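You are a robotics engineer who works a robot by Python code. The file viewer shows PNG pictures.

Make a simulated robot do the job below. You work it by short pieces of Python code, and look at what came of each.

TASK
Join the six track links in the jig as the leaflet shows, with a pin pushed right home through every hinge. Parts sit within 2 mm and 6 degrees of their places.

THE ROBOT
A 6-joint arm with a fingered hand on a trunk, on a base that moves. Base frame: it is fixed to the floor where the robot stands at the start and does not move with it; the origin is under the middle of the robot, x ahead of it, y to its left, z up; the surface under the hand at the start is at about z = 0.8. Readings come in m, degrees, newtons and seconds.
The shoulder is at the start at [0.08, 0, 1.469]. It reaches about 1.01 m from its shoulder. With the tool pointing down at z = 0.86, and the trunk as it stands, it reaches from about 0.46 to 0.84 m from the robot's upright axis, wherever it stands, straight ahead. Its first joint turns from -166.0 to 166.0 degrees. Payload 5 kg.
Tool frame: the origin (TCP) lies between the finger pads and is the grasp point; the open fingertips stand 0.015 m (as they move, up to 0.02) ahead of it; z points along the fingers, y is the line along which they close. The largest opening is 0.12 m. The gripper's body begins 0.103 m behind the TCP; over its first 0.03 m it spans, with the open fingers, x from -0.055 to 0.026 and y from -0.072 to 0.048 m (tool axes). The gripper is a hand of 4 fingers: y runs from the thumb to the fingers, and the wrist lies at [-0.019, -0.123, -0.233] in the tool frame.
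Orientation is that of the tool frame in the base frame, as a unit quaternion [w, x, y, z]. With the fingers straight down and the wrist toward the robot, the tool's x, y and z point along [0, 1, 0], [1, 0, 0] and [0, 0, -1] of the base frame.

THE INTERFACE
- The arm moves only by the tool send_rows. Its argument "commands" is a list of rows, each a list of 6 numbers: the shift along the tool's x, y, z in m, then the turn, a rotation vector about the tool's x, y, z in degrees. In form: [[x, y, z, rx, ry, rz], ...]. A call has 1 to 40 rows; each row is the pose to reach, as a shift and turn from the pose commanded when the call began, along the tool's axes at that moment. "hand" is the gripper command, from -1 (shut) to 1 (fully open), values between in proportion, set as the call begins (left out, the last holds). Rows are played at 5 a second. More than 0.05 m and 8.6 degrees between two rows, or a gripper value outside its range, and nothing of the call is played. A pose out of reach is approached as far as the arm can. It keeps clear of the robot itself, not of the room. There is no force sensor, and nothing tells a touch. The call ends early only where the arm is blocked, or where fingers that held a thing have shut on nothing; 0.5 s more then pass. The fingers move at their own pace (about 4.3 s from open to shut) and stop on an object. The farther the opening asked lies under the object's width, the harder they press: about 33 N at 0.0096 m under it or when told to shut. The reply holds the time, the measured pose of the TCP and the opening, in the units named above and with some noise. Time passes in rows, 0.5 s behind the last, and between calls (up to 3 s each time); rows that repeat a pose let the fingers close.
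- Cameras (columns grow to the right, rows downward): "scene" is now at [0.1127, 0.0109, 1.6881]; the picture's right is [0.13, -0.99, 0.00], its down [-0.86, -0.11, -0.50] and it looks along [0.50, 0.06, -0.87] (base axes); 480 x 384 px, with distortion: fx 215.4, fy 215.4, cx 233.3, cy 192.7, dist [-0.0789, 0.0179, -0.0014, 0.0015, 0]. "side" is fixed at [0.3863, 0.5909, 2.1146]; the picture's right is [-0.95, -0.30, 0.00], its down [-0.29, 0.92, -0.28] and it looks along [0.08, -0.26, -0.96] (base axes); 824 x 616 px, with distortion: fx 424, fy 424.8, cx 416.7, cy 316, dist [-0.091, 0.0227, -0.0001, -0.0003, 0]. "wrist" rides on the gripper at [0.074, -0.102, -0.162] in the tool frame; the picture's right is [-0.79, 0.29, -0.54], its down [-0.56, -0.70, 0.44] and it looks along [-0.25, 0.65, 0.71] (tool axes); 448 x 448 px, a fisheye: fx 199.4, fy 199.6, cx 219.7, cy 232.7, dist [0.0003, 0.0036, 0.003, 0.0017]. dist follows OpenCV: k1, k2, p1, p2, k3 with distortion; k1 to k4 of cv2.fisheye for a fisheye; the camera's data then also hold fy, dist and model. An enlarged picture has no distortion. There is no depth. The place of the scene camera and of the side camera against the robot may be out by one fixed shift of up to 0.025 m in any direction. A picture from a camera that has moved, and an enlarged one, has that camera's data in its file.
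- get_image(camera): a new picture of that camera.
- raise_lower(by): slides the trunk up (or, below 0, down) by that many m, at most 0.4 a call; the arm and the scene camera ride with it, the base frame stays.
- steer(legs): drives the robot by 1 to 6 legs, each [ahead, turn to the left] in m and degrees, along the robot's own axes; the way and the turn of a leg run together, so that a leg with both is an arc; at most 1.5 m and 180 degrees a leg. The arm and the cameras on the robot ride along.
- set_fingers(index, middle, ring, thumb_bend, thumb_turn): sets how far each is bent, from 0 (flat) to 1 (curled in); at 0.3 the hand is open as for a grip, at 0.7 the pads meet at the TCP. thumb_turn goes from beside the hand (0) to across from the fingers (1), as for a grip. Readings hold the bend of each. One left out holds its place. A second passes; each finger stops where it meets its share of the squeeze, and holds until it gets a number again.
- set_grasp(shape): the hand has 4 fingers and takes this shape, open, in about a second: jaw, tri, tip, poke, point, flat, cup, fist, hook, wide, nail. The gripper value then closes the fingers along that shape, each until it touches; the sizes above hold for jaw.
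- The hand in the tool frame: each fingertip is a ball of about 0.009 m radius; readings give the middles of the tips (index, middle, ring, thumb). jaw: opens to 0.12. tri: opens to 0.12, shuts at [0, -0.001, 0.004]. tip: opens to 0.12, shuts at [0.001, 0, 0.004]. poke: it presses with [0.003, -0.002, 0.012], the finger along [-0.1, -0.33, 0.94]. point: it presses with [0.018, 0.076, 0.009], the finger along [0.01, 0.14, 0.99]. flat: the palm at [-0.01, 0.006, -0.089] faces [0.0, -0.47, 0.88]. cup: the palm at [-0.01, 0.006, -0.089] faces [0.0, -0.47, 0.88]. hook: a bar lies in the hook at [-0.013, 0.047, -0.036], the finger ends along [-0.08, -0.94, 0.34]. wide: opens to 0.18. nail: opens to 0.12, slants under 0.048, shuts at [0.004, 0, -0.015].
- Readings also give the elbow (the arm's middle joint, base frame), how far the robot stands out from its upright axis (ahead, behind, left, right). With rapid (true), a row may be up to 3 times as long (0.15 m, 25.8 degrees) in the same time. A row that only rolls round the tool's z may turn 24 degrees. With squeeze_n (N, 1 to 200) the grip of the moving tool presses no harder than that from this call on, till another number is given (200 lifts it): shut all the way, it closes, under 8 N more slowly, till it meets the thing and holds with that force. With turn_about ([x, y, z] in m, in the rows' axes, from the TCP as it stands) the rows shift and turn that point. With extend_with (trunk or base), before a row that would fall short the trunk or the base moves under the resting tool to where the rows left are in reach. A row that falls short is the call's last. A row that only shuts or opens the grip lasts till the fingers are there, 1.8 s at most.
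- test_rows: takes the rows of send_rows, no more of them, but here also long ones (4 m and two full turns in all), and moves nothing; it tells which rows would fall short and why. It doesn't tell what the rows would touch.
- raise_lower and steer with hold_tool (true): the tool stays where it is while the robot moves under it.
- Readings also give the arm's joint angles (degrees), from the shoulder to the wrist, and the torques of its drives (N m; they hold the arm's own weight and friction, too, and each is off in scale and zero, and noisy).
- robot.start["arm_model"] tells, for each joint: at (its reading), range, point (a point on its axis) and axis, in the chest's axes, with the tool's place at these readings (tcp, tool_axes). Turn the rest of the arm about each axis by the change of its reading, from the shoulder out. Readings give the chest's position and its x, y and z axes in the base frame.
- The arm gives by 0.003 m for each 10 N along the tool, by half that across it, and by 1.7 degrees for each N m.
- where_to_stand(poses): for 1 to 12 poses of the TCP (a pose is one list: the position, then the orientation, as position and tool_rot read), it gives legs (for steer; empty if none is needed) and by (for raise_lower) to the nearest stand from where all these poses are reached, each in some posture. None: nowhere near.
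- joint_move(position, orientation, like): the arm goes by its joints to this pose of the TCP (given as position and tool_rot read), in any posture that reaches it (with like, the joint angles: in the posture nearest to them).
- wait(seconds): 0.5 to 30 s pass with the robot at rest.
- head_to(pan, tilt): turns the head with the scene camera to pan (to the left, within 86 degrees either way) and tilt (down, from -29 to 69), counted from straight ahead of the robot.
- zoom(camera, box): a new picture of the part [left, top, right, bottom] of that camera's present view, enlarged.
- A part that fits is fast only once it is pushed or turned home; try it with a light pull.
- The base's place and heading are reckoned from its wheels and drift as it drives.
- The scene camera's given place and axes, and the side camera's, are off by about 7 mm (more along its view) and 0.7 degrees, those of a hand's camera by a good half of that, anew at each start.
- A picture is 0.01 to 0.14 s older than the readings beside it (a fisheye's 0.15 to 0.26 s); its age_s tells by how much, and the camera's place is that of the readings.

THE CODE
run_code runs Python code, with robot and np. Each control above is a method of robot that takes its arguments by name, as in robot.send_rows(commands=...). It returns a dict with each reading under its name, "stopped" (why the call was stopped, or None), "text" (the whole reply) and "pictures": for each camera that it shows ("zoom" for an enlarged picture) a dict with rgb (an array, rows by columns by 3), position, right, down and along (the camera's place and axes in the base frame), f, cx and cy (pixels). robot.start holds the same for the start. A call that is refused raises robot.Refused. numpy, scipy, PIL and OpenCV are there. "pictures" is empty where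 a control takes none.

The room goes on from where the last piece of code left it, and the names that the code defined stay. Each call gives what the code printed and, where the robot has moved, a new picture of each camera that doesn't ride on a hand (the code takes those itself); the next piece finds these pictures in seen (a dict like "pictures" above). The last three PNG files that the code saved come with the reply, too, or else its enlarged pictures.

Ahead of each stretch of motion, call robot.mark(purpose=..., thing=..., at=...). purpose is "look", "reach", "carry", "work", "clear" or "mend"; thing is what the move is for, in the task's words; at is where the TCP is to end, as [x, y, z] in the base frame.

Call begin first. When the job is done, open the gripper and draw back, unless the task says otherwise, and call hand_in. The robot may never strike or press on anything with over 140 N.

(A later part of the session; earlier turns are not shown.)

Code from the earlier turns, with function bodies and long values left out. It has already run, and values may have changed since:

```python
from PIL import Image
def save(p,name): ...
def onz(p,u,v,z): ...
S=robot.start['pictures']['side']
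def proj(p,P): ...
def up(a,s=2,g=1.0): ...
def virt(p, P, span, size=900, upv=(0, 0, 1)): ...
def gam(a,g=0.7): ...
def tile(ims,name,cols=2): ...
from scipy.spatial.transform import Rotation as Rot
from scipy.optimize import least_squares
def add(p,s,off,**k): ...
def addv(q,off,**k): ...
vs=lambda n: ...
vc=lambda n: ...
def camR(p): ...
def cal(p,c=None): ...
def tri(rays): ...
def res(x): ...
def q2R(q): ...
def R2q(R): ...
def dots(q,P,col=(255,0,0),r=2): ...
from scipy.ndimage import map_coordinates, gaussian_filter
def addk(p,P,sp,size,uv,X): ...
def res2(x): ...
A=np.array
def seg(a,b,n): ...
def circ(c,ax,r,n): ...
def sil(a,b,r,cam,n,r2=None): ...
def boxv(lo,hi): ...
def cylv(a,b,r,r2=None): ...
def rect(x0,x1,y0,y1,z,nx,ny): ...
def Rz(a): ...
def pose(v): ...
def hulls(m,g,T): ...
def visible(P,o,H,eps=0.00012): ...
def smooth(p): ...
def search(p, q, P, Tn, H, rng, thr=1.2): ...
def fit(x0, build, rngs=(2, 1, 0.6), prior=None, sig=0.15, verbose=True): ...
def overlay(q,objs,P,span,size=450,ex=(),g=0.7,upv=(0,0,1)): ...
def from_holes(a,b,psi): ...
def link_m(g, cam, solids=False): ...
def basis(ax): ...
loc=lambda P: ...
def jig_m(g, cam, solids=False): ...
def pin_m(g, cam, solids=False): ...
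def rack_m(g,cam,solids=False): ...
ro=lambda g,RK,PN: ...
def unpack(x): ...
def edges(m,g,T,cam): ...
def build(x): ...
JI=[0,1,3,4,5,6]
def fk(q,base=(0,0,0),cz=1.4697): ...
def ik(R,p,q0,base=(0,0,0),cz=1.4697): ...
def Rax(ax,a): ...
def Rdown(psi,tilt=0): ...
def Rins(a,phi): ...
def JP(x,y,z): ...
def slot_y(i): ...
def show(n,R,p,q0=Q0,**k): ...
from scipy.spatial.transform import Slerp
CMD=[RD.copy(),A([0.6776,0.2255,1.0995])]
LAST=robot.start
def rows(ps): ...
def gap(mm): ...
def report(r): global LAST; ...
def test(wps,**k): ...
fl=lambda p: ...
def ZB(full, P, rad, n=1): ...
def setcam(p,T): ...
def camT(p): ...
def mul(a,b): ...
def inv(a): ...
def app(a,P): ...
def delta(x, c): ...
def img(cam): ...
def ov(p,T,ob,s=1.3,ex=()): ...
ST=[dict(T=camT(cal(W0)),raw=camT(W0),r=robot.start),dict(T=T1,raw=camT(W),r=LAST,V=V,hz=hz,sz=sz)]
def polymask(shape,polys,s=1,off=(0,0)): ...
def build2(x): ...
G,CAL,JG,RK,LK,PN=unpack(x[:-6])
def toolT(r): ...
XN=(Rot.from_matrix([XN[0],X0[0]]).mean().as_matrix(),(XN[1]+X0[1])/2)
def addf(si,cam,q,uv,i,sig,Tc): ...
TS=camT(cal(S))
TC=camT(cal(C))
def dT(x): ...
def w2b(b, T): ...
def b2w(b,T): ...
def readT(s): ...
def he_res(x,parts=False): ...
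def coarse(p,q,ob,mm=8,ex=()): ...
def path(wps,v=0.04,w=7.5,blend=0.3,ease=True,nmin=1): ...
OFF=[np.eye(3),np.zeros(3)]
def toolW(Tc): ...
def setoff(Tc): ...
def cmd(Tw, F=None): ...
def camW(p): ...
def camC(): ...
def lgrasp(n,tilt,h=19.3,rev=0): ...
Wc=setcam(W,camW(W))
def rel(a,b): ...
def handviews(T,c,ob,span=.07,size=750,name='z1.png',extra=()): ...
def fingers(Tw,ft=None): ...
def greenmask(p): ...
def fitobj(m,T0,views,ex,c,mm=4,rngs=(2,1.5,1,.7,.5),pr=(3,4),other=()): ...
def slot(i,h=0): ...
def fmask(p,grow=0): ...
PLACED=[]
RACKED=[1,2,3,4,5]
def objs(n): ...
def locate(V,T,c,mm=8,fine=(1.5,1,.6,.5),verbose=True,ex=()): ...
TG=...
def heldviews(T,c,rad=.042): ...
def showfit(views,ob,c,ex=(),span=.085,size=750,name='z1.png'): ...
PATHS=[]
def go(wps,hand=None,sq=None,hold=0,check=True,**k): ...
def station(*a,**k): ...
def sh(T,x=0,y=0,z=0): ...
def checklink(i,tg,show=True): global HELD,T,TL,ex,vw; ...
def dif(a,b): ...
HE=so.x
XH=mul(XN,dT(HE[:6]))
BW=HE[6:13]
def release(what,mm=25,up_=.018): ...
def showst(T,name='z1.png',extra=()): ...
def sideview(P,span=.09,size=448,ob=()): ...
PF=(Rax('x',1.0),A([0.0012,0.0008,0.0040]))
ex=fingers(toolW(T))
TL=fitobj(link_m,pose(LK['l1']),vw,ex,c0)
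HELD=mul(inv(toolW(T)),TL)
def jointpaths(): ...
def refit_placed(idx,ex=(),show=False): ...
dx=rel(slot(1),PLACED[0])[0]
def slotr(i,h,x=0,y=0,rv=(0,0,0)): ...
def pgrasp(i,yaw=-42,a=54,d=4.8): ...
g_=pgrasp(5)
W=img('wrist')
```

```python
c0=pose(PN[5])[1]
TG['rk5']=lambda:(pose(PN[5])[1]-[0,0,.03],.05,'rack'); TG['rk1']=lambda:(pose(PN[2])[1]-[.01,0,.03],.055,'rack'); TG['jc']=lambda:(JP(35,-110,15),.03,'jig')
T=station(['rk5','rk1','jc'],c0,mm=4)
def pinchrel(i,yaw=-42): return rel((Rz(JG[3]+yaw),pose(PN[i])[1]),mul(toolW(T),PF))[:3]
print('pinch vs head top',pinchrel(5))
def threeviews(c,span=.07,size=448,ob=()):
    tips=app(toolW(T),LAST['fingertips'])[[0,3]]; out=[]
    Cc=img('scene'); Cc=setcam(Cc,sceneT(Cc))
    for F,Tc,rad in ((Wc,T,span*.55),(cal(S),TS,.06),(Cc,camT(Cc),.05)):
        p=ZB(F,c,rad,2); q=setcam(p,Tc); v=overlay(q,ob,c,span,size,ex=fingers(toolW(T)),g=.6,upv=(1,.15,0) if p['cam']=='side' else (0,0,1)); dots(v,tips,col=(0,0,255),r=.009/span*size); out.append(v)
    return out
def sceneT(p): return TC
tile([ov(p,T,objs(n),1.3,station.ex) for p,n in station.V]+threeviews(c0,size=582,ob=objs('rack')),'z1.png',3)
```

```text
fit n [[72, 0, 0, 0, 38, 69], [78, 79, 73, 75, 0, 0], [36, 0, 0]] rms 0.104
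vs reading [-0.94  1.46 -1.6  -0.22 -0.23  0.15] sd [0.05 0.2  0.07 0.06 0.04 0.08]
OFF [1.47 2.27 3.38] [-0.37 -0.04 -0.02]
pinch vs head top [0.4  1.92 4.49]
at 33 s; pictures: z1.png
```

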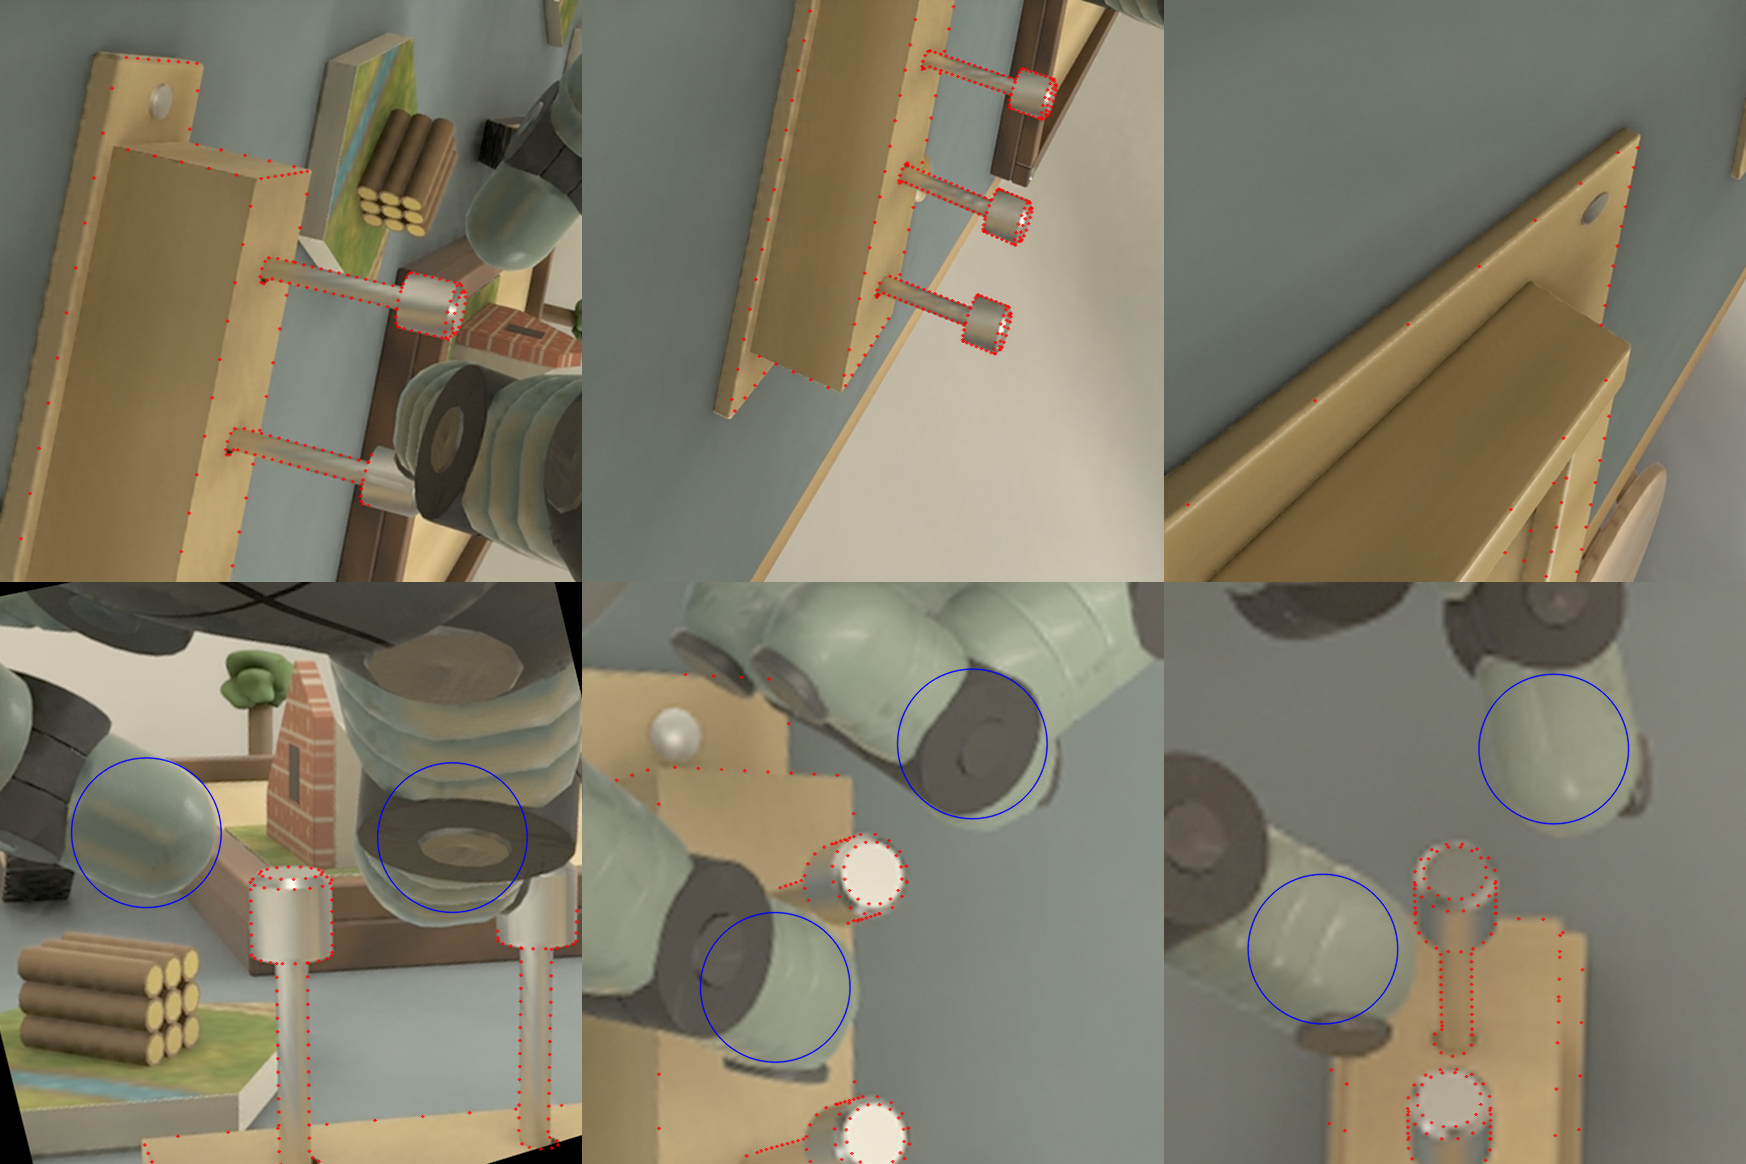

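```python
tv=threeviews(c0,size=582); si=len(ST)-1
ST[si]['r']=dict(LAST,fingertips=[[.0008,.0192,.005],0,0,[-.0003,-.0208,.0032]])
addf(si,'wrist',tv[0],(147,247),0,.6,T); addf(si,'scene',tv[2],(397,177),0,.6,TC); addf(si,'scene',tv[2],(172,373),3,.6,TC); addf(si,'side',tv[1],(396,173),0,.8,TS); addf(si,'side',tv[1],(196,403),3,.8,TS)
def refitHE():
    global HE,XH,BW
    so=least_squares(he_res,HE); HE=so.x; XH=mul(XN,dT(HE[:6])); BW=HE[6:13]; print(HE.round(2)); a,b=he_res(HE,True); print(np.sqrt((a**2).mean(0)).round(1),np.linalg.norm(b,axis=1).round(1))
refitHE(); setoff(T); print('pinch vs head top',pinchrel(5))
print(ik(*mul(w2b(BW,T),inv(XH)),A(LAST['joint angles'])),ik(*CMD,A(LAST['joint angles'])))
OFF[1]=OFF[1]*[1,1,0]+[.001,.0003,0]
for a in (52,51,50):
    show(f'pick {a}',*pgrasp(5,-40,a),A(LAST['joint angles']))
    for phi in (0,10,20): show(f' ins {a} {phi}',*cmd((Rins(a,phi),JP(-100,slot_y(1.5),39))))
```

```text
[-0.46 -3.83 10.54 -0.11 -0.42  0.   -0.34  1.59 -6.14  0.12  0.04 -0.16
  0.7 ]
[1.5 1.  1.5 1.1 0.6 0.3] [2.  1.3 1.8 0.6 1.  0.3 2.2 0.9 1.8 1.1 1.5 1.2 2.2 0.4 0.3]
OFF [0.31 1.94 3.14] [-0.34  0.06 -0.07]
pinch vs head top [0.63 1.65 4.02]
(array([-29.5114,  48.6494,   0.    ,  11.9179, -57.1112, -91.2253,
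        58.5205]), np.float64(2.1834712158184617)) (array([-29.3126,  48.4431,   0.    ,  11.9185, -57.0151, -90.744 ,
        58.6681]), np.float64(1.7913684343798282))
pick 52 [-29.  52.   0.   2. -57. -85.  64.] err 5.9 elbow [0.38 0.17 1.25] wrist [0.6  0.29 1.02] cam [-0.     0.201  0.042]
 ins 52 0 [ -78.    6.    0.   81.  -46. -112.  165.] err 0.0 elbow [0.1  0.08 1.07] wrist [0.17 0.41 1.01] cam [-0.056  0.096  0.173]
 ins 52 10 [ -76.    1.    0.   90.  -42. -107.  168.] err 0.0 elbow [0.09 0.04 1.06] wrist [0.17 0.38 1.03] cam [-0.051  0.065  0.188]
 ins 52 20 [ -74.   -4.    0.   97.  -37. -100.  170.] err 0.0 elbow [0.08 0.01 1.06] wrist [0.18 0.34 1.04] cam [-0.046  0.032  0.198]
pick 51 [-29.  52.   0.   2. -57. -85.  64.] err 8.7 elbow [0.38 0.17 1.25] wrist [0.6  0.29 1.02] cam [-0.     0.2    0.045]
 ins 51 0 [ -78.    6.    0.   81.  -47. -111.  166.] err 0.0 elbow [0.1  0.08 1.07] wrist [0.16 0.41 1.01] cam [-0.059  0.096  0.172]
 ins 51 10 [ -77.    1.    0.   90.  -42. -106.  169.] err 0.0 elbow [0.09 0.04 1.06] wrist [0.17 0.38 1.03] cam [-0.054  0.065  0.187]
 ins 51 20 [ -75.   -4.    0.   97.  -38. -100.  171.] err 0.0 elbow [0.08 0.01 1.06] wrist [0.17 0.34 1.04] cam [-0.049  0.031  0.197]
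pick 50 [-29.  53.   0.   2. -57. -85.  65.] err 11.4 elbow [0.38 0.17 1.25] wrist [0.61 0.29 1.02] cam [-0.001  0.2    0.048]
 ins 50 0 [ -79.    6.    0.   80.  -47. -111.  167.] err 0.0 elbow [0.1  0.08 1.07] wrist [0.16 0.41 1.01] cam [-0.062  0.095  0.171]
 ins 50 10 [ -77.    1.    0.   89.  -43. -106.  170.] err 0.0 elbow [0.09 0.04 1.06] wrist [0.16 0.38 1.03] cam [-0.057  0.064  0.186]
 ins 50 20 [ -75.   -4.    0.   97.  -38. -100.  172.] err 2.1 elbow [0.08 0.01 1.06] wrist [0.17 0.34 1.04] cam [-0.052  0.031  0.196]
at 33 s; pictures: 294_zoom.png, 295_zoom.png, 296_zoom.png
```

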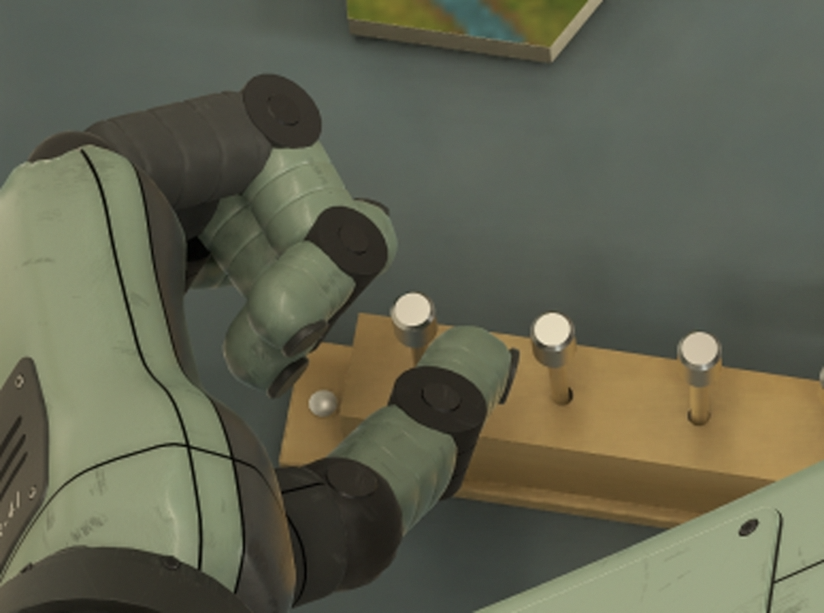

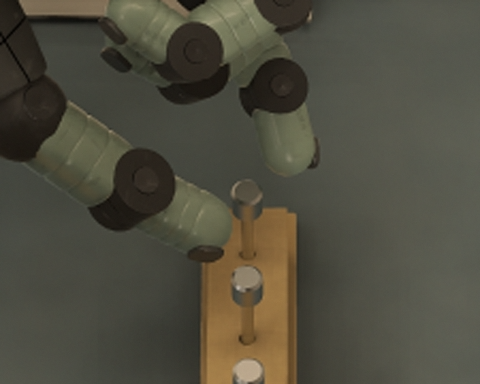

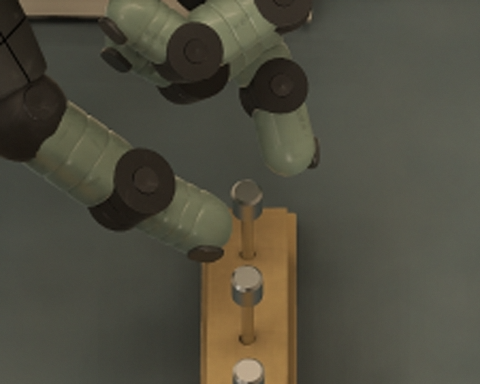

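```python
qq=A(LAST['joint angles']); qq[3]=40; qq[1]=35
for yaw,a in ((-42,54),(-40,54),(-38,54),(-40,52),(-38,51)):
    g_=pgrasp(5,yaw,a); show(f'pick {yaw} {a}',*g_,qq); test([g_],v=.005,w=3)
print(LAST['text'])
Image.new('RGB',(8,8)).save('z1.png')
```

```text
pick -42 54 [-29.  48.   0.  12. -57. -90.  59.] err 1.6 elbow [0.37 0.16 1.23] wrist [0.61 0.29 1.02] cam [0.008 0.202 0.036]
4 every row is in reach
pick -40 54 [-30.  43.   0.  23. -58. -92.  54.] err 0.0 elbow [0.35 0.15 1.2 ] wrist [0.6  0.3  1.02] cam [0.001 0.202 0.036]
4 every row is in reach
pick -38 54 [-30.  39.   0.  30. -59. -93.  50.] err 0.0 elbow [0.33 0.14 1.18] wrist [0.59 0.29 1.02] cam [-0.006  0.202  0.036]
4 every row is in reach
pick -40 52 [-29.  39.   0.  31. -57. -93.  51.] err 0.0 elbow [0.33 0.14 1.18] wrist [0.6  0.29 1.03] cam [-0.     0.201  0.042]
4 every row is in reach
pick -38 51 [-29.  36.   0.  39. -57. -93.  47.] err 0.0 elbow [0.31 0.13 1.16] wrist [0.59 0.29 1.03] cam [-0.007  0.2    0.045]
4 every row is in reach
time_s: 32.8
position: [0.6194, 0.0834, 0.8783]
tool_rot: [0.221, 0.783, 0.426, -0.396]
finger_gap: 0.0211
shape: tip
bend: [0.62, 0.93, 0.95, 0.62, 1.0]
fingertips: [[0.002, 0.0198, 0.0048], [-0.0101, -0.0045, -0.0546], [-0.0325, -0.0071, -0.0652], [-0.0007, -0.021, 0.0031]]
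joint angles: [-29.3, 49.3, 0.0, 10.8, -56.9, -90.9, 58.9]
joint torques: [-0.2, 26.25, -0.14, 6.49, -1.57, -0.83, 0.03]
elbow: [0.3715, 0.1636, 1.2348]
out of reach, approached as far as the arm can: row 15 (row 15: the arm is stretched; short by 0.004 m and 0.0 degrees)
joints allow a turn about the tool's z of: [0.0, 0.0]
trunk travel left (down, up): [-0.748, 0.092]
robot x, y, heading: [-0.0017, 0.0002, -0.0]
stands out: [0.712, 0.296, 0.359, 0.338]
chest position: [0.0006, 0.001, 1.4694]
chest axes: [[1.0, 0.0, 0.0001], [0.0, 1.0, -0.0001], [-0.0001, 0.0001, 1.0]]
head pan, tilt: [7.4, 60.0]
at 33 s; pictures: scene, side, z1.png
```

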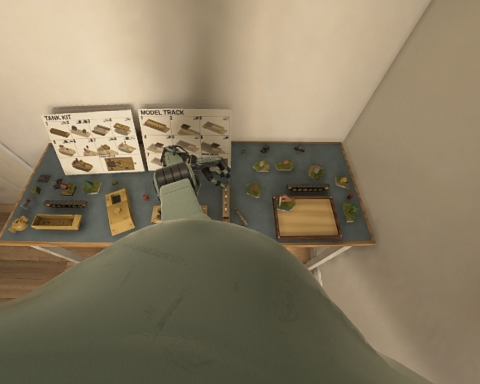

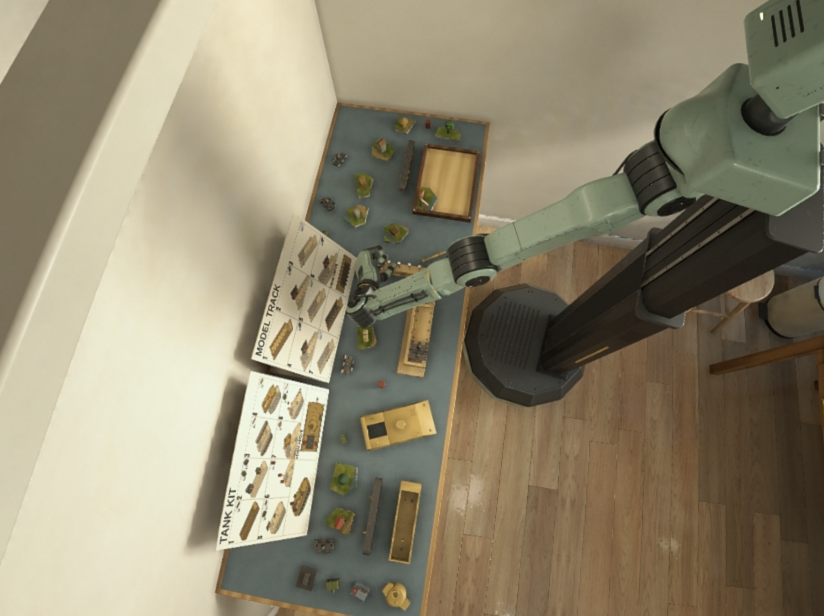

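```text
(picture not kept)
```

```python
print(len(PATHS[-1][1]))
key='fingertips at the last pose, as now bent (base frame)'
def cmdcheck():
    e=[]
    for d in (0,.25,.5,.75):
        s=np.ones(3)*d/1000; t=A(robot.test_rows(commands=rows([(CMD[0],CMD[1]+s)]))[key]); e.append(t-s-app(CMD,LAST['fingertips']))
    return np.mean(e,0)
e=cmdcheck(); print(e*1000)
CMD[1]=CMD[1]+e.mean(0); setoff(T)
_rep=report
def report(r):
    _rep(r)
    for l in r['text'].split('\n'):
        if 'reach' in l or 'block' in l or 'back' in l: print('!!',l)
g_=pgrasp(5,-39,52)
go([(g_[0],g_[1]+[0,0,.007]),(g_[0],g_[1]+[0,0,.002])],v=.004,w=2,hold=2)
T=station(['rk5','rk1','jc'],c0,mm=4); print('pinch vs head top',pinchrel(5,-39))
tile(threeviews(c0,size=520,ob=objs('rack')),'z1.png',3)
```

```text
16
[[-0.6812 -0.2252  3.8025]
 [-0.3921 -0.4969  4.7867]
 [-1.7909 -0.1285  4.2111]
 [-0.4079  0.4807  3.4776]]
OFF [ 1.13  2.03 -0.93] [-0.34  0.06 -0.07]
t 34.5 stop None pos [0.6175, 0.0808, 0.8718] d [-0.   0.3  0.7] [ 0.1  -0.08 -0.12] gap 0.0211 tips [0.002, 0.0198, 0.0048] [-0.0007, -0.021, 0.0031] q [-29.5, 37.2, 0.0, 35.7, -57.4, -94.1, 48.2] cz 1.47
fit n [[72, 0, 0, 0, 6, 59], [78, 77, 78, 74, 0, 0], [32, 0, 0]] rms 0.104
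vs reading [-0.37  0.02  1.05 -0.06 -0.15  0.  ] sd [0.05 0.19 0.07 0.06 0.04 0.09]
OFF [-0.95  1.69 -1.49] [-0.02  0.06 -0.09]
pinch vs head top [-1.65 -1.41 -3.41]
at 35 s; pictures: scene, side, z1.png
```

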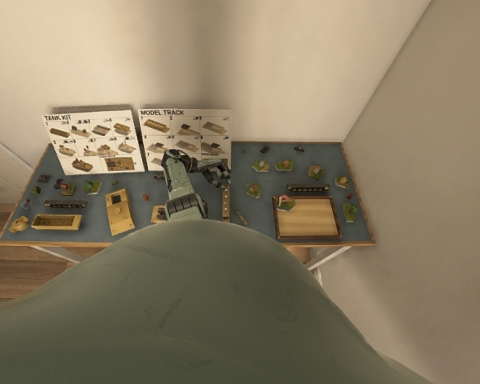

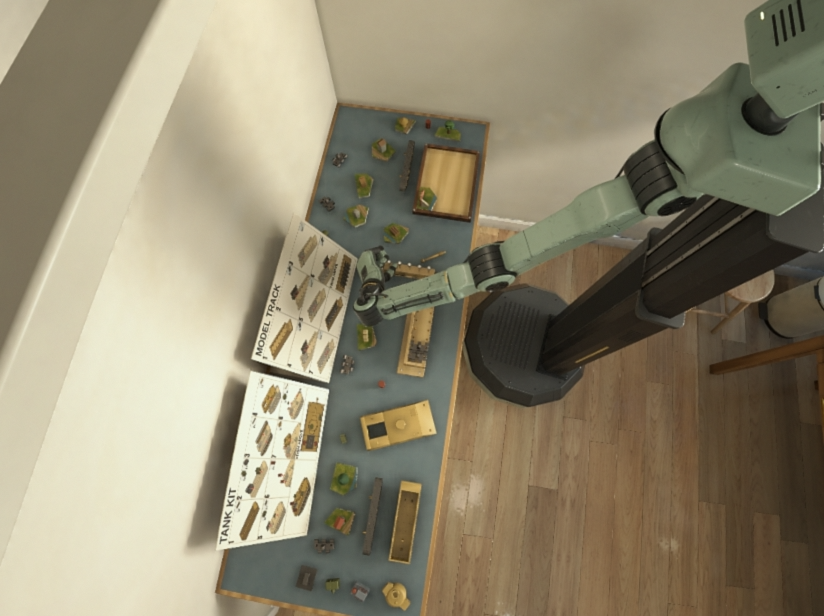

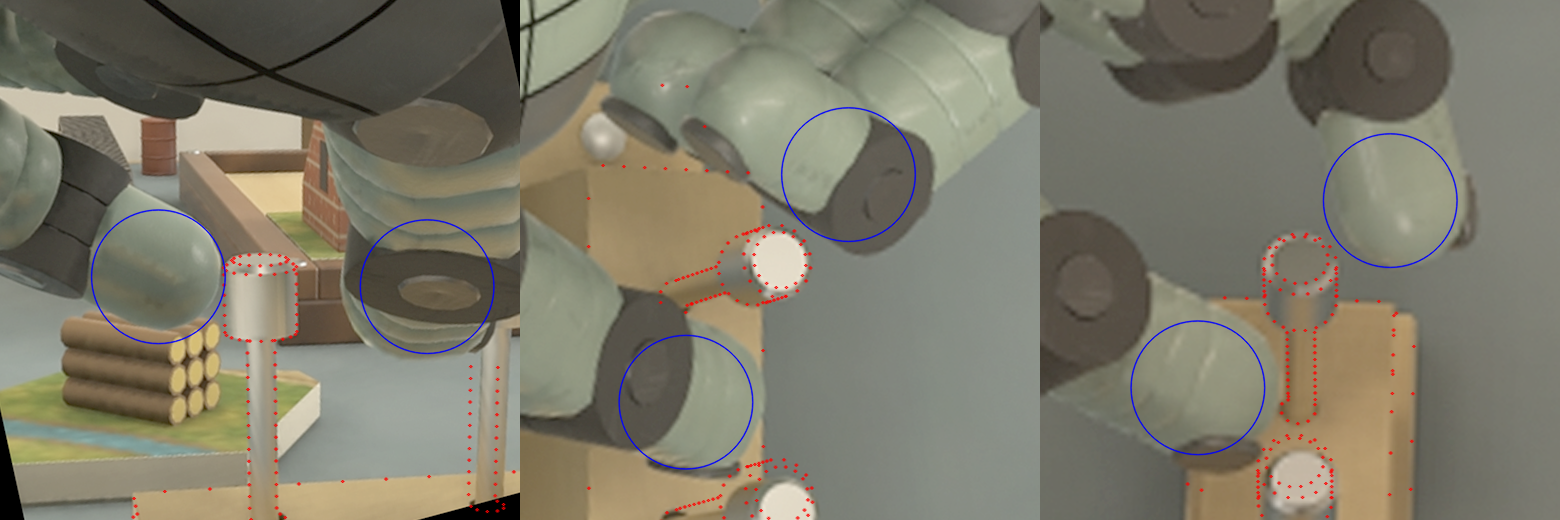

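```python
PF=(Rax('x',1.0),A([0.0010,0.0006,0.0045]))
go([pgrasp(5,-39,52,5.1)],hand=-1,sq=9,hold=4,ease=False)
T=station(['rk1','jc',(pose(PN[5])[1]-[0,0,.05],.04,[(rack_m,G,pose(RK))])],c0,mm=3); print('pinch vs head top',pinchrel(5,-39))
tile(threeviews(c0,size=520,ob=objs('rack')),'z1.png',3)
```

```text
t 36.0 stop None pos [0.6189, 0.0814, 0.8695] d [-1.1  0.2 -0. ] [ 0.37 -0.21 -0.07] gap 0.005 tips [0.003, 0.0107, 0.0046] [0.0, -0.0141, 0.0034] q [-29.4, 38.2, 0.0, 33.3, -57.4, -93.3, 49.3] cz 1.47
fit n [[77, 78, 78, 73, 0, 0], [27, 0, 0], [67]] rms 0.104
vs reading [-0.31  0.69  0.59 -0.07 -0.09 -0.05] sd [0.06 0.19 0.08 0.06 0.05 0.09]
OFF [-1.12  1.35 -2.13] [ 0.27 -0.   -0.04]
pinch vs head top [-0.01 -0.46 -5.78]
at 36 s; pictures: scene, side, z1.png
```

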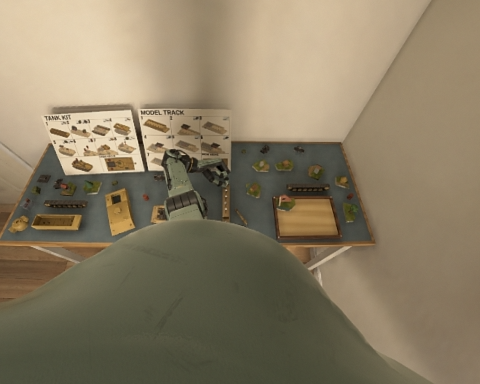

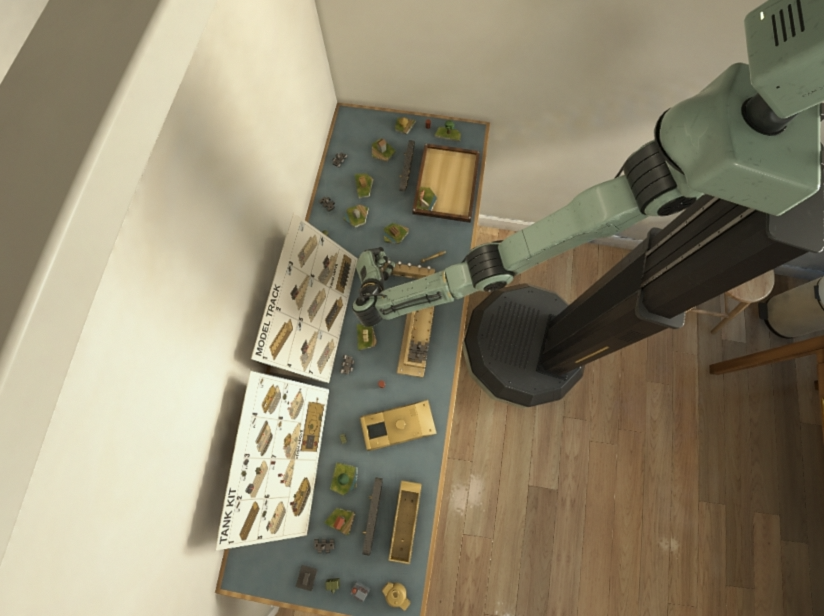

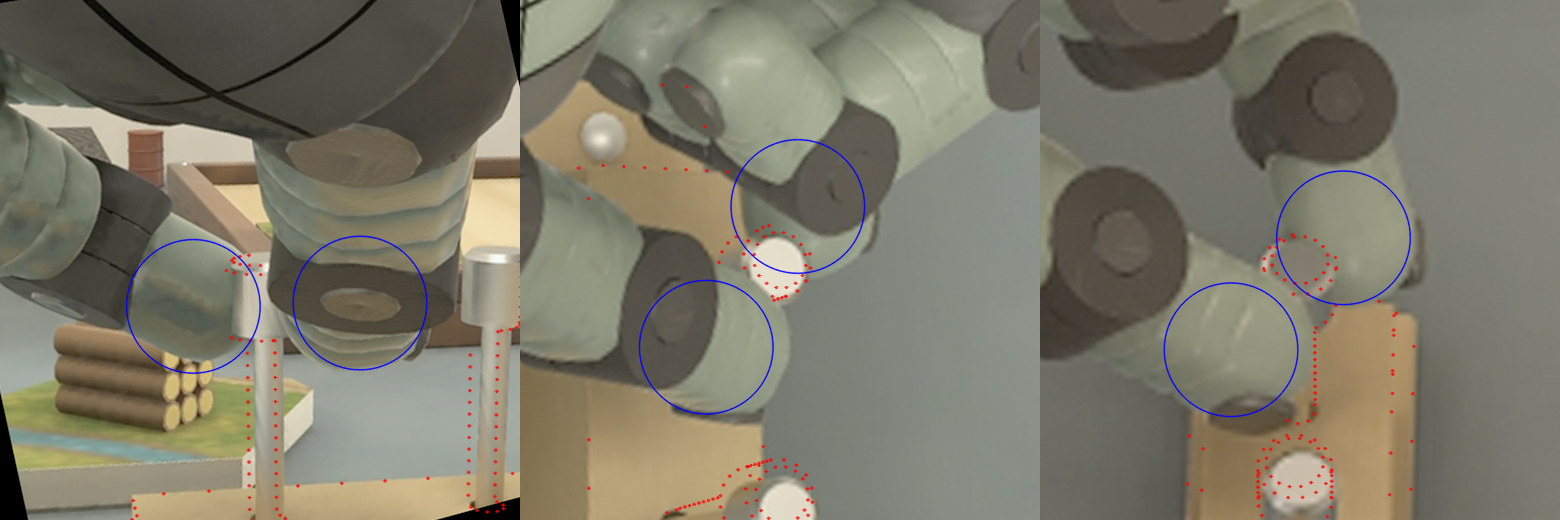

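```python
def hinge(k,x=0,y=0,z=0): return JP(-G['L']/2+x,slot_y(k+.5)+y,G['jf']+G['zk']+z)
robot.mark(purpose='carry',thing='first pin to the first hinge',at=fl(hinge(1,-66)))
HELD=mul(inv(toolW(T)),pose(PN[5])); RACKED.remove(5)
go([(CMD[0],CMD[1]+[0,0,.048])],v=.012,hold=1)
T=station(['rk1','jc',(pose(PN[5])[1]-[0,0,.05],.04,[(rack_m,G,pose(RK))])],c0,mm=3)
TP=mul(toolW(T),HELD); cm=app(TP,[0,0,-.035])
tile(threeviews(cm,span=.08,size=600,ob=[(pin_m,G,TP)]),'z1.png',3)
```

```text
t 37.9 stop None pos [0.6205, 0.081, 0.9156] d [ 0.5 -0.2 -1.9] [ 0.04 -0.05  0.07] gap 0.0054 tips [0.003, 0.0107, 0.0046] [-0.0002, -0.0135, 0.003] q [-29.5, 34.0, 0.0, 49.3, -58.8, -99.7, 39.3] cz 1.47
fit n [[80, 79, 72, 76, 0], [53, 0, 0], [73]] rms 0.099
vs reading [-0.59  1.22  0.36 -0.1  -0.06 -0.08] sd [0.06 0.16 0.09 0.07 0.05 0.07]
OFF [-0.59  1.76 -2.24] [-0.03 -0.06  0.05]
at 38 s; pictures: scene, side, z1.png
```

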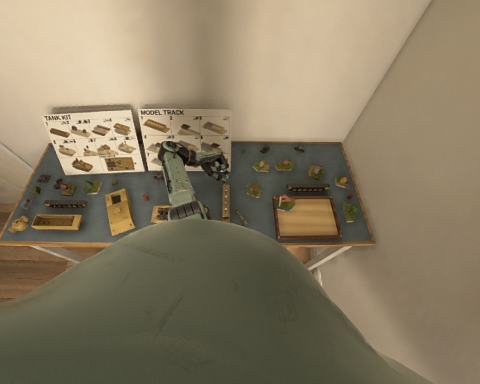

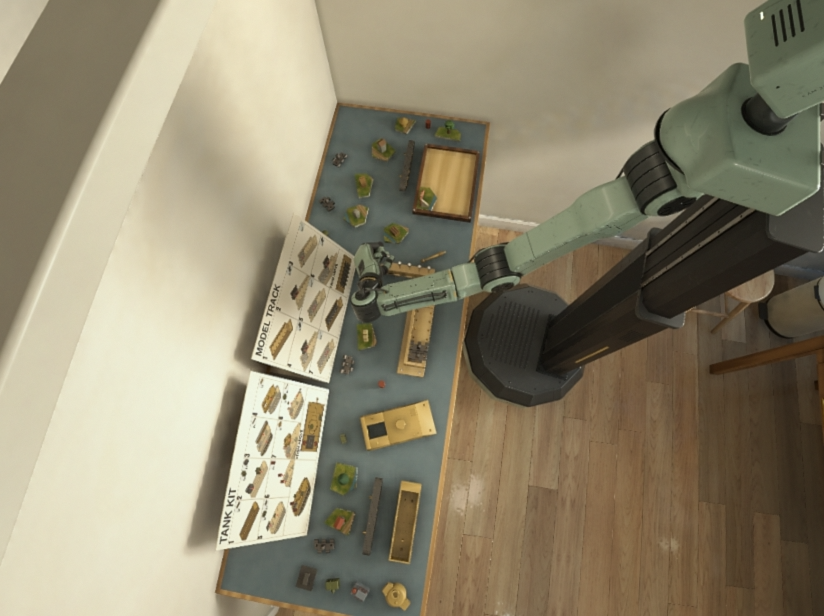

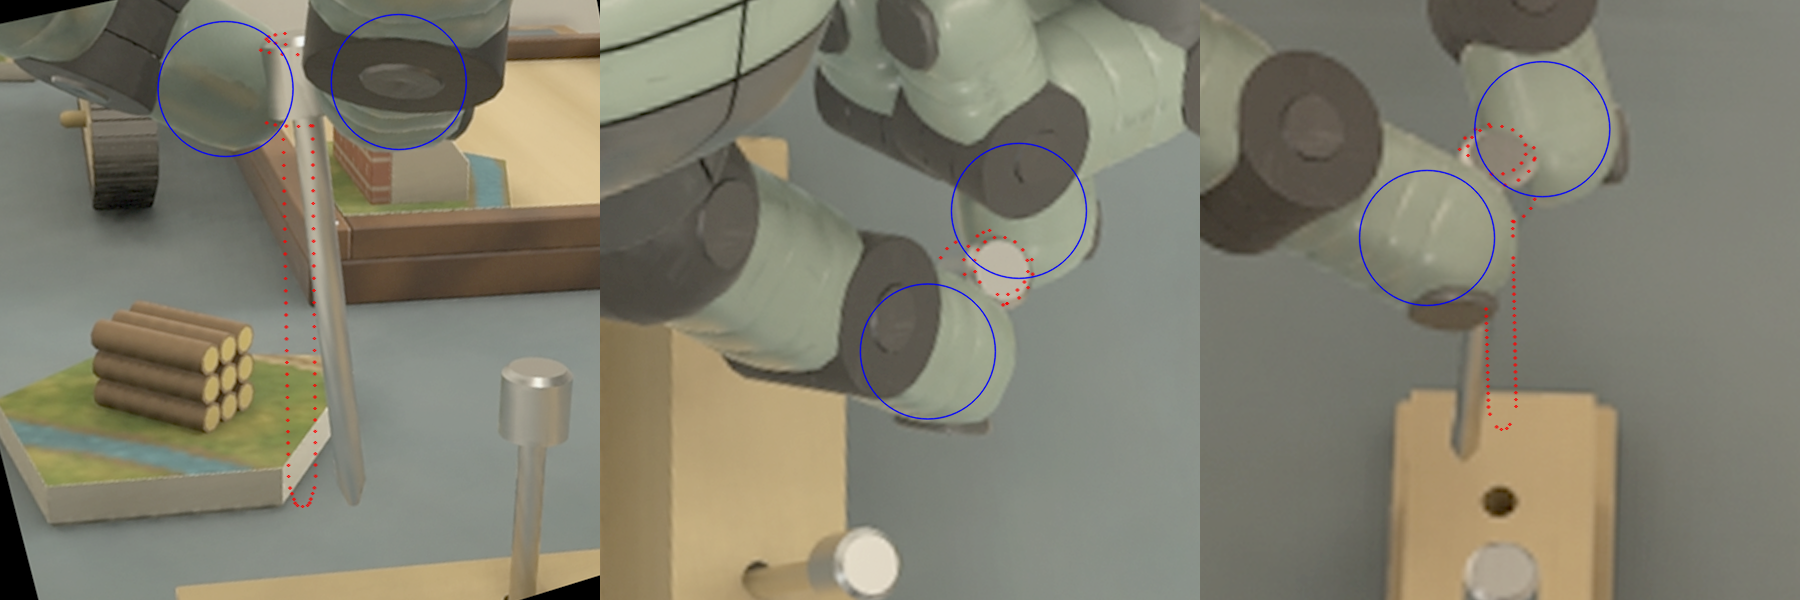

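```python
G.update(tl=2.5,tr=.7)
def grads(p):
    if 'gx' not in p: b=gaussian_filter(smooth(p),(1.2,1.2,0)); p['gy'],p['gx']=np.gradient(b,axis=(0,1))
    return p['gx'],p['gy']
def pinsearch(T0,views,deg=12,ex=()):
    c=app(T0,[0,0,-.0055]); s=np.arange(-deg,deg+.01,deg/30); a,b=[z.ravel() for z in np.meshgrid(s,s)]
    Rm=Rot.from_rotvec(a[:,None]*T0[0][:,0]+b[:,None]*T0[0][:,1],degrees=True).as_matrix(); tot=0
    for p,q in views:
        P,Tn=edges(pin_m,G,T0,q); z=app(inv(T0),P)[:,2]; k=z<-.03; P,Tn,z=P[k],Tn[k],z[k]; w=np.where(z<-.0625,2.,1.)
        Q=np.einsum('nij,kj->nki',Rm,P-c)+c; uv=proj(q,Q.reshape(-1,3)).reshape(len(a),-1,2); t=proj(q,(Q+np.einsum('nij,kj->nki',Rm,Tn)*1e-4).reshape(-1,3)).reshape(uv.shape)-uv; t/=np.linalg.norm(t,axis=-1,keepdims=True)+1e-12
        gx,gy=grads(p); u=uv[...,0].round().astype(int).clip(0,gx.shape[1]-1); v=uv[...,1].round().astype(int).clip(0,gx.shape[0]-1); X,Y=gx[v,u],gy[v,u]
        sc=np.sqrt(np.clip(np.linalg.norm(-X*t[...,1:2]+Y*t[...,0:1],axis=-1)-np.linalg.norm(X*t[...,0:1]+Y*t[...,1:2],axis=-1),0,8))
        if p.get('mask') is not None: sc=sc*(p['mask'][v,u]==0)
        tot=tot+(sc*w).mean(1)
    R=Rm[np.argmax(tot)]; return R@T0[0],c+R@(T0[1]-c)
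hz=fmask(ZB(Wc,cm,.038,3)); cz=ZB(setcam(img('scene'),TC),cm,.05,3); cz['mask']=greenmask(cz); sz=ZB(cal(S),cm,.06,3); sz['mask']=greenmask(sz)
vw=[(hz,setcam(hz,T)),(sz,cal(sz)),(cz,setcam(cz,TC))]; ex=fingers(toolW(T))
T1_=pinsearch(TP,[vw[0],vw[2]]); hc=app(T1_,[0,0,-.0055])
gk3=['S','tl','tr','r']; g0=A([G[k] for k in gk3])
x=fit(np.r_[np.zeros(6),g0],lambda x:[(p,q,[(pin_m,dict(G,**dict(zip(gk3,x[6:]))),mul(delta(x,hc),T1_))],[] if q['cam']=='wrist' else ex) for p,q in vw],rngs=(1.5,1,.7,.5),prior=lambda x:np.r_[x[:3]/1,x[3:6]/3,(x[6:]-g0)/.5])
print(x); G.update(zip(gk3,x[6:])); TP2=mul(delta(x,hc),T1_); print(rel(TP,TP2)); TP=TP2; HELD=mul(inv(toolW(T)),TP); print('head centre',app(HELD,[0,0,-.0055]),'dir',-HELD[0][:,2])
showfit(vw,[(pin_m,G,TP)],cm,ex,span=.075,size=560)
```

```text
fit n [[94], [15], [63]] rms 0.121
[-0.9097 -0.0886  0.6488  0.0916 -1.299  -0.0207 54.8434  2.722   0.6725
  1.9976]
[-0.35 -0.49  0.59  4.09  5.9   0.01]
head centre [ 0.0002 -0.0002  0.004 ] dir [ 0.7758 -0.1401  0.6153]
at 38 s; pictures: z1.png
```

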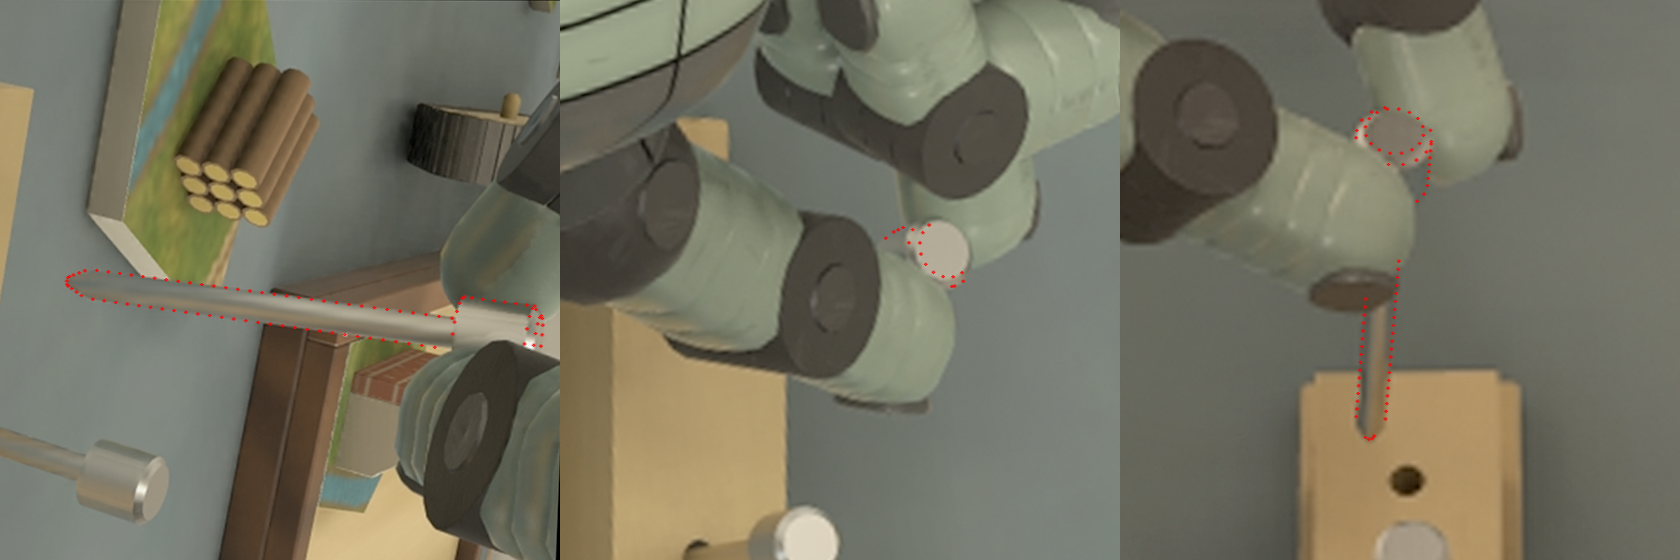

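```python
PL=G['S']+G['H']
def normpin(F):
    z=F[0][:,2]; x=A([0,1.,0]); x=x-z*(x@z); x/=np.linalg.norm(x); return np.stack([x,np.cross(z,x),z],1),F[1]
HELD=normpin(HELD)
def pinT(k,depth,phi,y=0,z=0,yaw=0,pitch=0):
    # pose of a pin whose tip is depth mm inside hinge k
    R=Rz(JG[3]+yaw)@Rax('y',pitch)@Rax('x',phi)@A([[0,0,-1],[-1,0,0],[0,1.,0]]); return R,hinge(k,depth,y,z)+R@A([0,0,PL/1000])
print(np.linalg.det(pinT(1,0,0)[0]))
for phi in (-10,0,10,20,30,40,50,60):
    for d in (-10,50): show(f'{phi} {d}',*cmd(pinT(1,d,phi),HELD),A([-70,0,0,90,-40,-100,160.]))
```

```text
1.0000000000000002
-10 -10 [ -77.   15.    0.   64.  -48. -115.  170.] err 14.7 elbow [0.11 0.14 1.09] wrist [0.18 0.45 0.98] cam [-0.047  0.129  0.152]
-10 50 [ -71.   19.    0.   59.  -50. -112.  167.] err 0.0 elbow [0.13 0.16 1.1 ] wrist [0.24 0.46 0.99] cam [-0.047  0.129  0.152]
0 -10 [ -76.    9.    0.   77.  -44. -115.  170.] err 0.0 elbow [0.1  0.1  1.07] wrist [0.19 0.43 1.01] cam [-0.043  0.101  0.173]
0 50 [ -69.   13.    0.   72.  -46. -109.  166.] err 0.0 elbow [0.13 0.12 1.08] wrist [0.25 0.44 1.01] cam [-0.043  0.101  0.173]
10 -10 [ -74.    4.    0.   87.  -39. -111.  172.] err 0.0 elbow [0.1  0.07 1.07] wrist [0.19 0.4  1.04] cam [-0.038  0.07   0.189]
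10 50 [ -67.    9.    0.   82.  -41. -105.  167.] err 0.0 elbow [0.12 0.09 1.07] wrist [0.25 0.4  1.04] cam [-0.038  0.07   0.189]
20 -10 [ -72.   -0.    0.   96.  -34. -105.  172.] err 5.7 elbow [0.09 0.03 1.06] wrist [0.2  0.36 1.06] cam [-0.033  0.036  0.199]
20 50 [ -65.    4.    0.   90.  -35. -100.  168.] err 0.0 elbow [0.11 0.06 1.07] wrist [0.26 0.37 1.05] cam [-0.033  0.036  0.199]
30 -10 [-68.  -5.   0. 103. -28. -98. 172.] err 11.1 elbow [0.08 0.   1.06] wrist [0.21 0.32 1.07] cam [-0.028  0.001  0.203]
30 50 [-61.  -0.   0.  97. -29. -94. 169.] err 0.0 elbow [0.1  0.03 1.06] wrist [0.26 0.33 1.06] cam [-0.028  0.001  0.203]
40 -10 [-63. -10.   0. 108. -22. -89. 172.] err 13.5 elbow [ 0.07 -0.03  1.06] wrist [0.22 0.28 1.07] cam [-0.023 -0.034  0.201]
40 50 [-57.  -5.   0. 102. -22. -86. 169.] err 0.0 elbow [0.08 0.   1.06] wrist [0.27 0.29 1.07] cam [-0.023 -0.034  0.201]
50 -10 [-59. -14.   0. 111. -15. -79. 172.] err 11.5 elbow [ 0.05 -0.05  1.07] wrist [0.22 0.24 1.07] cam [-0.018 -0.068  0.193]
50 50 [-53.  -9.   0. 105. -15. -77. 168.] err 0.0 elbow [ 0.07 -0.02  1.06] wrist [0.27 0.25 1.06] cam [-0.018 -0.068  0.193]
60 -10 [-55. -18.   0. 112.  -9. -68. 172.] err 4.8 elbow [ 0.03 -0.08  1.07] wrist [0.22 0.2  1.05] cam [-0.013 -0.1    0.179]
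60 50 [-48. -12.   0. 107.  -6. -68. 165.] err 0.0 elbow [ 0.05 -0.04  1.06] wrist [0.28 0.22 1.05] cam [-0.013 -0.1    0.179]
at 38 s; pictures: none, as the robot has not moved
```

```python
for cz in (1.555,1.40,1.35):
    for phi in (-10,0,15,30,40):
        show(f'{cz} {phi}',*cmd(pinT(1,-10,phi),HELD),A([-70,0,0,90,-40,-100,160.]),cz=cz)
```

```text
1.555 -10 [ -76.   16.    0.   54.  -44. -107.  172.] err 35.4 elbow [0.12 0.14 1.17] wrist [0.19 0.44 1.02] cam [-0.047  0.129  0.152]
1.555 0 [ -74.   10.    0.   65.  -40. -104.  172.] err 32.1 elbow [0.11 0.11 1.16] wrist [0.2  0.41 1.04] cam [-0.043  0.101  0.173]
1.555 15 [-70.   3.   0.  79. -34. -96. 172.] err 32.1 elbow [0.1  0.05 1.15] wrist [0.22 0.37 1.07] cam [-0.036  0.053  0.195]
1.555 30 [-64.  -5.   0.  90. -26. -85. 172.] err 31.6 elbow [0.08 0.01 1.15] wrist [0.23 0.31 1.08] cam [-0.028  0.001  0.203]
1.555 40 [-60.  -9.   0.  94. -20. -75. 172.] err 28.1 elbow [ 0.07 -0.02  1.15] wrist [0.23 0.27 1.08] cam [-0.023 -0.034  0.201]
1.4 -10 [ -75.    9.    0.   81.  -54. -115.  159.] err 55.4 elbow [0.11 0.1  1.  ] wrist [0.19 0.43 0.96] cam [-0.047  0.129  0.152]
1.4 0 [ -75.    6.    0.   90.  -49. -115.  161.] err 38.5 elbow [0.1  0.08 1.  ] wrist [0.19 0.41 1.  ] cam [-0.043  0.101  0.173]
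1.4 15 [ -73.    2.    0.  103.  -40. -115.  165.] err 8.5 elbow [0.09 0.05 0.99] wrist [0.19 0.37 1.04] cam [-0.036  0.053  0.195]
1.4 30 [ -69.   -4.    0.  113.  -30. -108.  169.] err 0.0 elbow [0.08 0.01 0.99] wrist [0.2  0.32 1.06] cam [-0.028  0.001  0.203]
1.4 40 [ -66.   -9.    0.  118.  -24. -100.  172.] err 0.0 elbow [ 0.07 -0.02  0.99] wrist [0.21 0.28 1.07] cam [-0.023 -0.034  0.201]
1.35 -10 [ -75.    6.    0.   92.  -59. -115.  150.] err 77.6 elbow [0.1  0.08 0.95] wrist [0.19 0.41 0.96] cam [-0.047  0.129  0.152]
1.35 0 [ -74.    4.    0.   99.  -52. -115.  154.] err 62.3 elbow [0.1  0.06 0.95] wrist [0.19 0.39 0.98] cam [-0.043  0.101  0.173]
1.35 15 [ -72.    0.    0.  110.  -42. -115.  160.] err 34.5 elbow [0.09 0.04 0.94] wrist [0.19 0.36 1.02] cam [-0.036  0.053  0.195]
1.35 30 [ -69.   -2.    0.  119.  -32. -115.  165.] err 1.4 elbow [0.09 0.02 0.94] wrist [0.2  0.32 1.06] cam [-0.028  0.001  0.203]
1.35 40 [ -66.   -6.    0.  124.  -25. -108.  168.] err 0.0 elbow [ 0.08 -0.01  0.94] wrist [0.21 0.28 1.07] cam [-0.023 -0.034  0.201]
at 38 s; pictures: none, as the robot has not moved
```

```python
PHI=30; OFF[:]=[np.eye(3),A([-.5,1,-.5])/1000]
e_=cmd(pinT(1,-10,PHI,z=55),HELD); e_=(e_[0],e_[1]+[.08,0,0])
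show('after backing',*cmd(pinT(1,-10,PHI),HELD),A([-70,0,0,90,-40,-100,160.]),base=(-.08,0,0))
m_=(Slerp([0,1],Rot.from_matrix([CMD[0],e_[0]]))(.15).as_matrix(),CMD[1]+[-.012,.045,.035])
def dry(wps,**k):
    q=A(LAST['joint angles']); Q=[]; b=LAST['robot x, y, heading']; cz=LAST['chest position'][2]; E=0
    for R,p in path(wps,**k): q,e=ik(R,p,q,base=b,cz=cz); Q.append(q); E=max(E,e)
    Q=A(Q); print('n',len(Q),'min',Q.min(0)[JI].round(0),'max',Q.max(0)[JI].round(0),'end',Q[-1][JI].round(0),'err',round(E,1)); return E
assert dry([m_,e_])<1
go([m_,e_],v=.035,blend=.45)
```

```text
after backing [-58.   0.   0.  96. -29. -92. 166.] err 0.0 elbow [0.02 0.03 1.06] wrist [0.2  0.32 1.06] cam [-0.028  0.002  0.203]
n 18 min [ -58.    1.   51.  -58. -115.   41.] max [ -30.   34.  105.  -27. -100.  161.] end [ -58.    1.  105.  -29. -100.  161.] err 4.7
Traceback (most recent call last):
  File "code50", line 10, in <module>
    assert dry([m_,e_])<1
           ^^^^^^^^^^^^^^
AssertionError
at 38 s; pictures: none, as the robot has not moved
```

```python
PHI=25; BK=.10
show('after backing',*cmd(pinT(1,-10,PHI),HELD),A([-70,0,0,90,-40,-100,160.]),base=(-BK,0,0))
e_=cmd(pinT(1,-10,PHI,z=50),HELD); e_=(e_[0],e_[1]+[BK,0,0])
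for f_,yw in ((.15,0),(.15,6),(.2,10),(.1,10)):
    m_=(Rz(yw)@Slerp([0,1],Rot.from_matrix([CMD[0],e_[0]]))(f_).as_matrix(),CMD[1]+[-.012,.05,.02]); dry([m_,e_],v=.035,blend=.45)
    tp=A([(app(mul(x,HELD),[0,0,-PL/1000])) for x in path([m_,e_],v=.035,blend=.45)]); print(((tp*1000-JG[:3]+[0,0,6])@Rz(JG[3])).round(0)[::2].tolist())
```

```text
after backing [-58.   4.   0.  91. -32. -94. 164.] err 0.0 elbow [0.01 0.05 1.07] wrist [0.2  0.34 1.06] cam [-0.031  0.019  0.202]
n 18 min [ -57.    4.   50.  -58. -113.   41.] max [ -30.   34.  100.  -31. -100.  159.] end [ -57.    4.   99.  -32. -100.  159.] err 0.0
[[130.0, -196.0, 60.0], [135.0, -152.0, 73.0], [131.0, -115.0, 74.0], [123.0, -82.0, 73.0], [114.0, -52.0, 75.0], [103.0, -24.0, 78.0], [91.0, 1.0, 82.0], [75.0, 24.0, 86.0], [62.0, 40.0, 89.0]]
n 18 min [ -57.    4.   52.  -58. -112.   40.] max [ -30.   33.  100.  -32. -100.  159.] end [ -57.    4.   99.  -32. -100.  159.] err 0.0
[[130.0, -194.0, 60.0], [134.0, -144.0, 75.0], [128.0, -108.0, 74.0], [121.0, -76.0, 73.0], [112.0, -47.0, 75.0], [102.0, -20.0, 78.0], [90.0, 4.0, 82.0], [75.0, 25.0, 87.0], [62.0, 40.0, 89.0]]
n 18 min [ -57.    4.   52.  -58. -110.   40.] max [ -30.   33.  100.  -32. -100.  159.] end [ -57.    4.   99.  -32. -100.  159.] err 0.0
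[[130.0, -196.0, 59.0], [137.0, -153.0, 73.0], [133.0, -114.0, 76.0], [125.0, -81.0, 76.0], [115.0, -50.0, 77.0], [104.0, -23.0, 80.0], [91.0, 2.0, 83.0], [76.0, 25.0, 87.0], [62.0, 40.0, 89.0]]
n 19 min [ -57.    4.   53.  -58. -111.   38.] max [ -30.   33.   99.  -32. -100.  159.] end [ -57.    4.   99.  -32. -100.  159.] err 0.0
[[129.0, -192.0, 61.0], [129.0, -140.0, 75.0], [123.0, -107.0, 72.0], [117.0, -77.0, 72.0], [110.0, -49.0, 73.0], [102.0, -24.0, 76.0], [93.0, -2.0, 80.0], [81.0, 18.0, 84.0], [67.0, 35.0, 88.0], [61.0, 41.0, 90.0]]
at 38 s; pictures: none, as the robot has not moved
```

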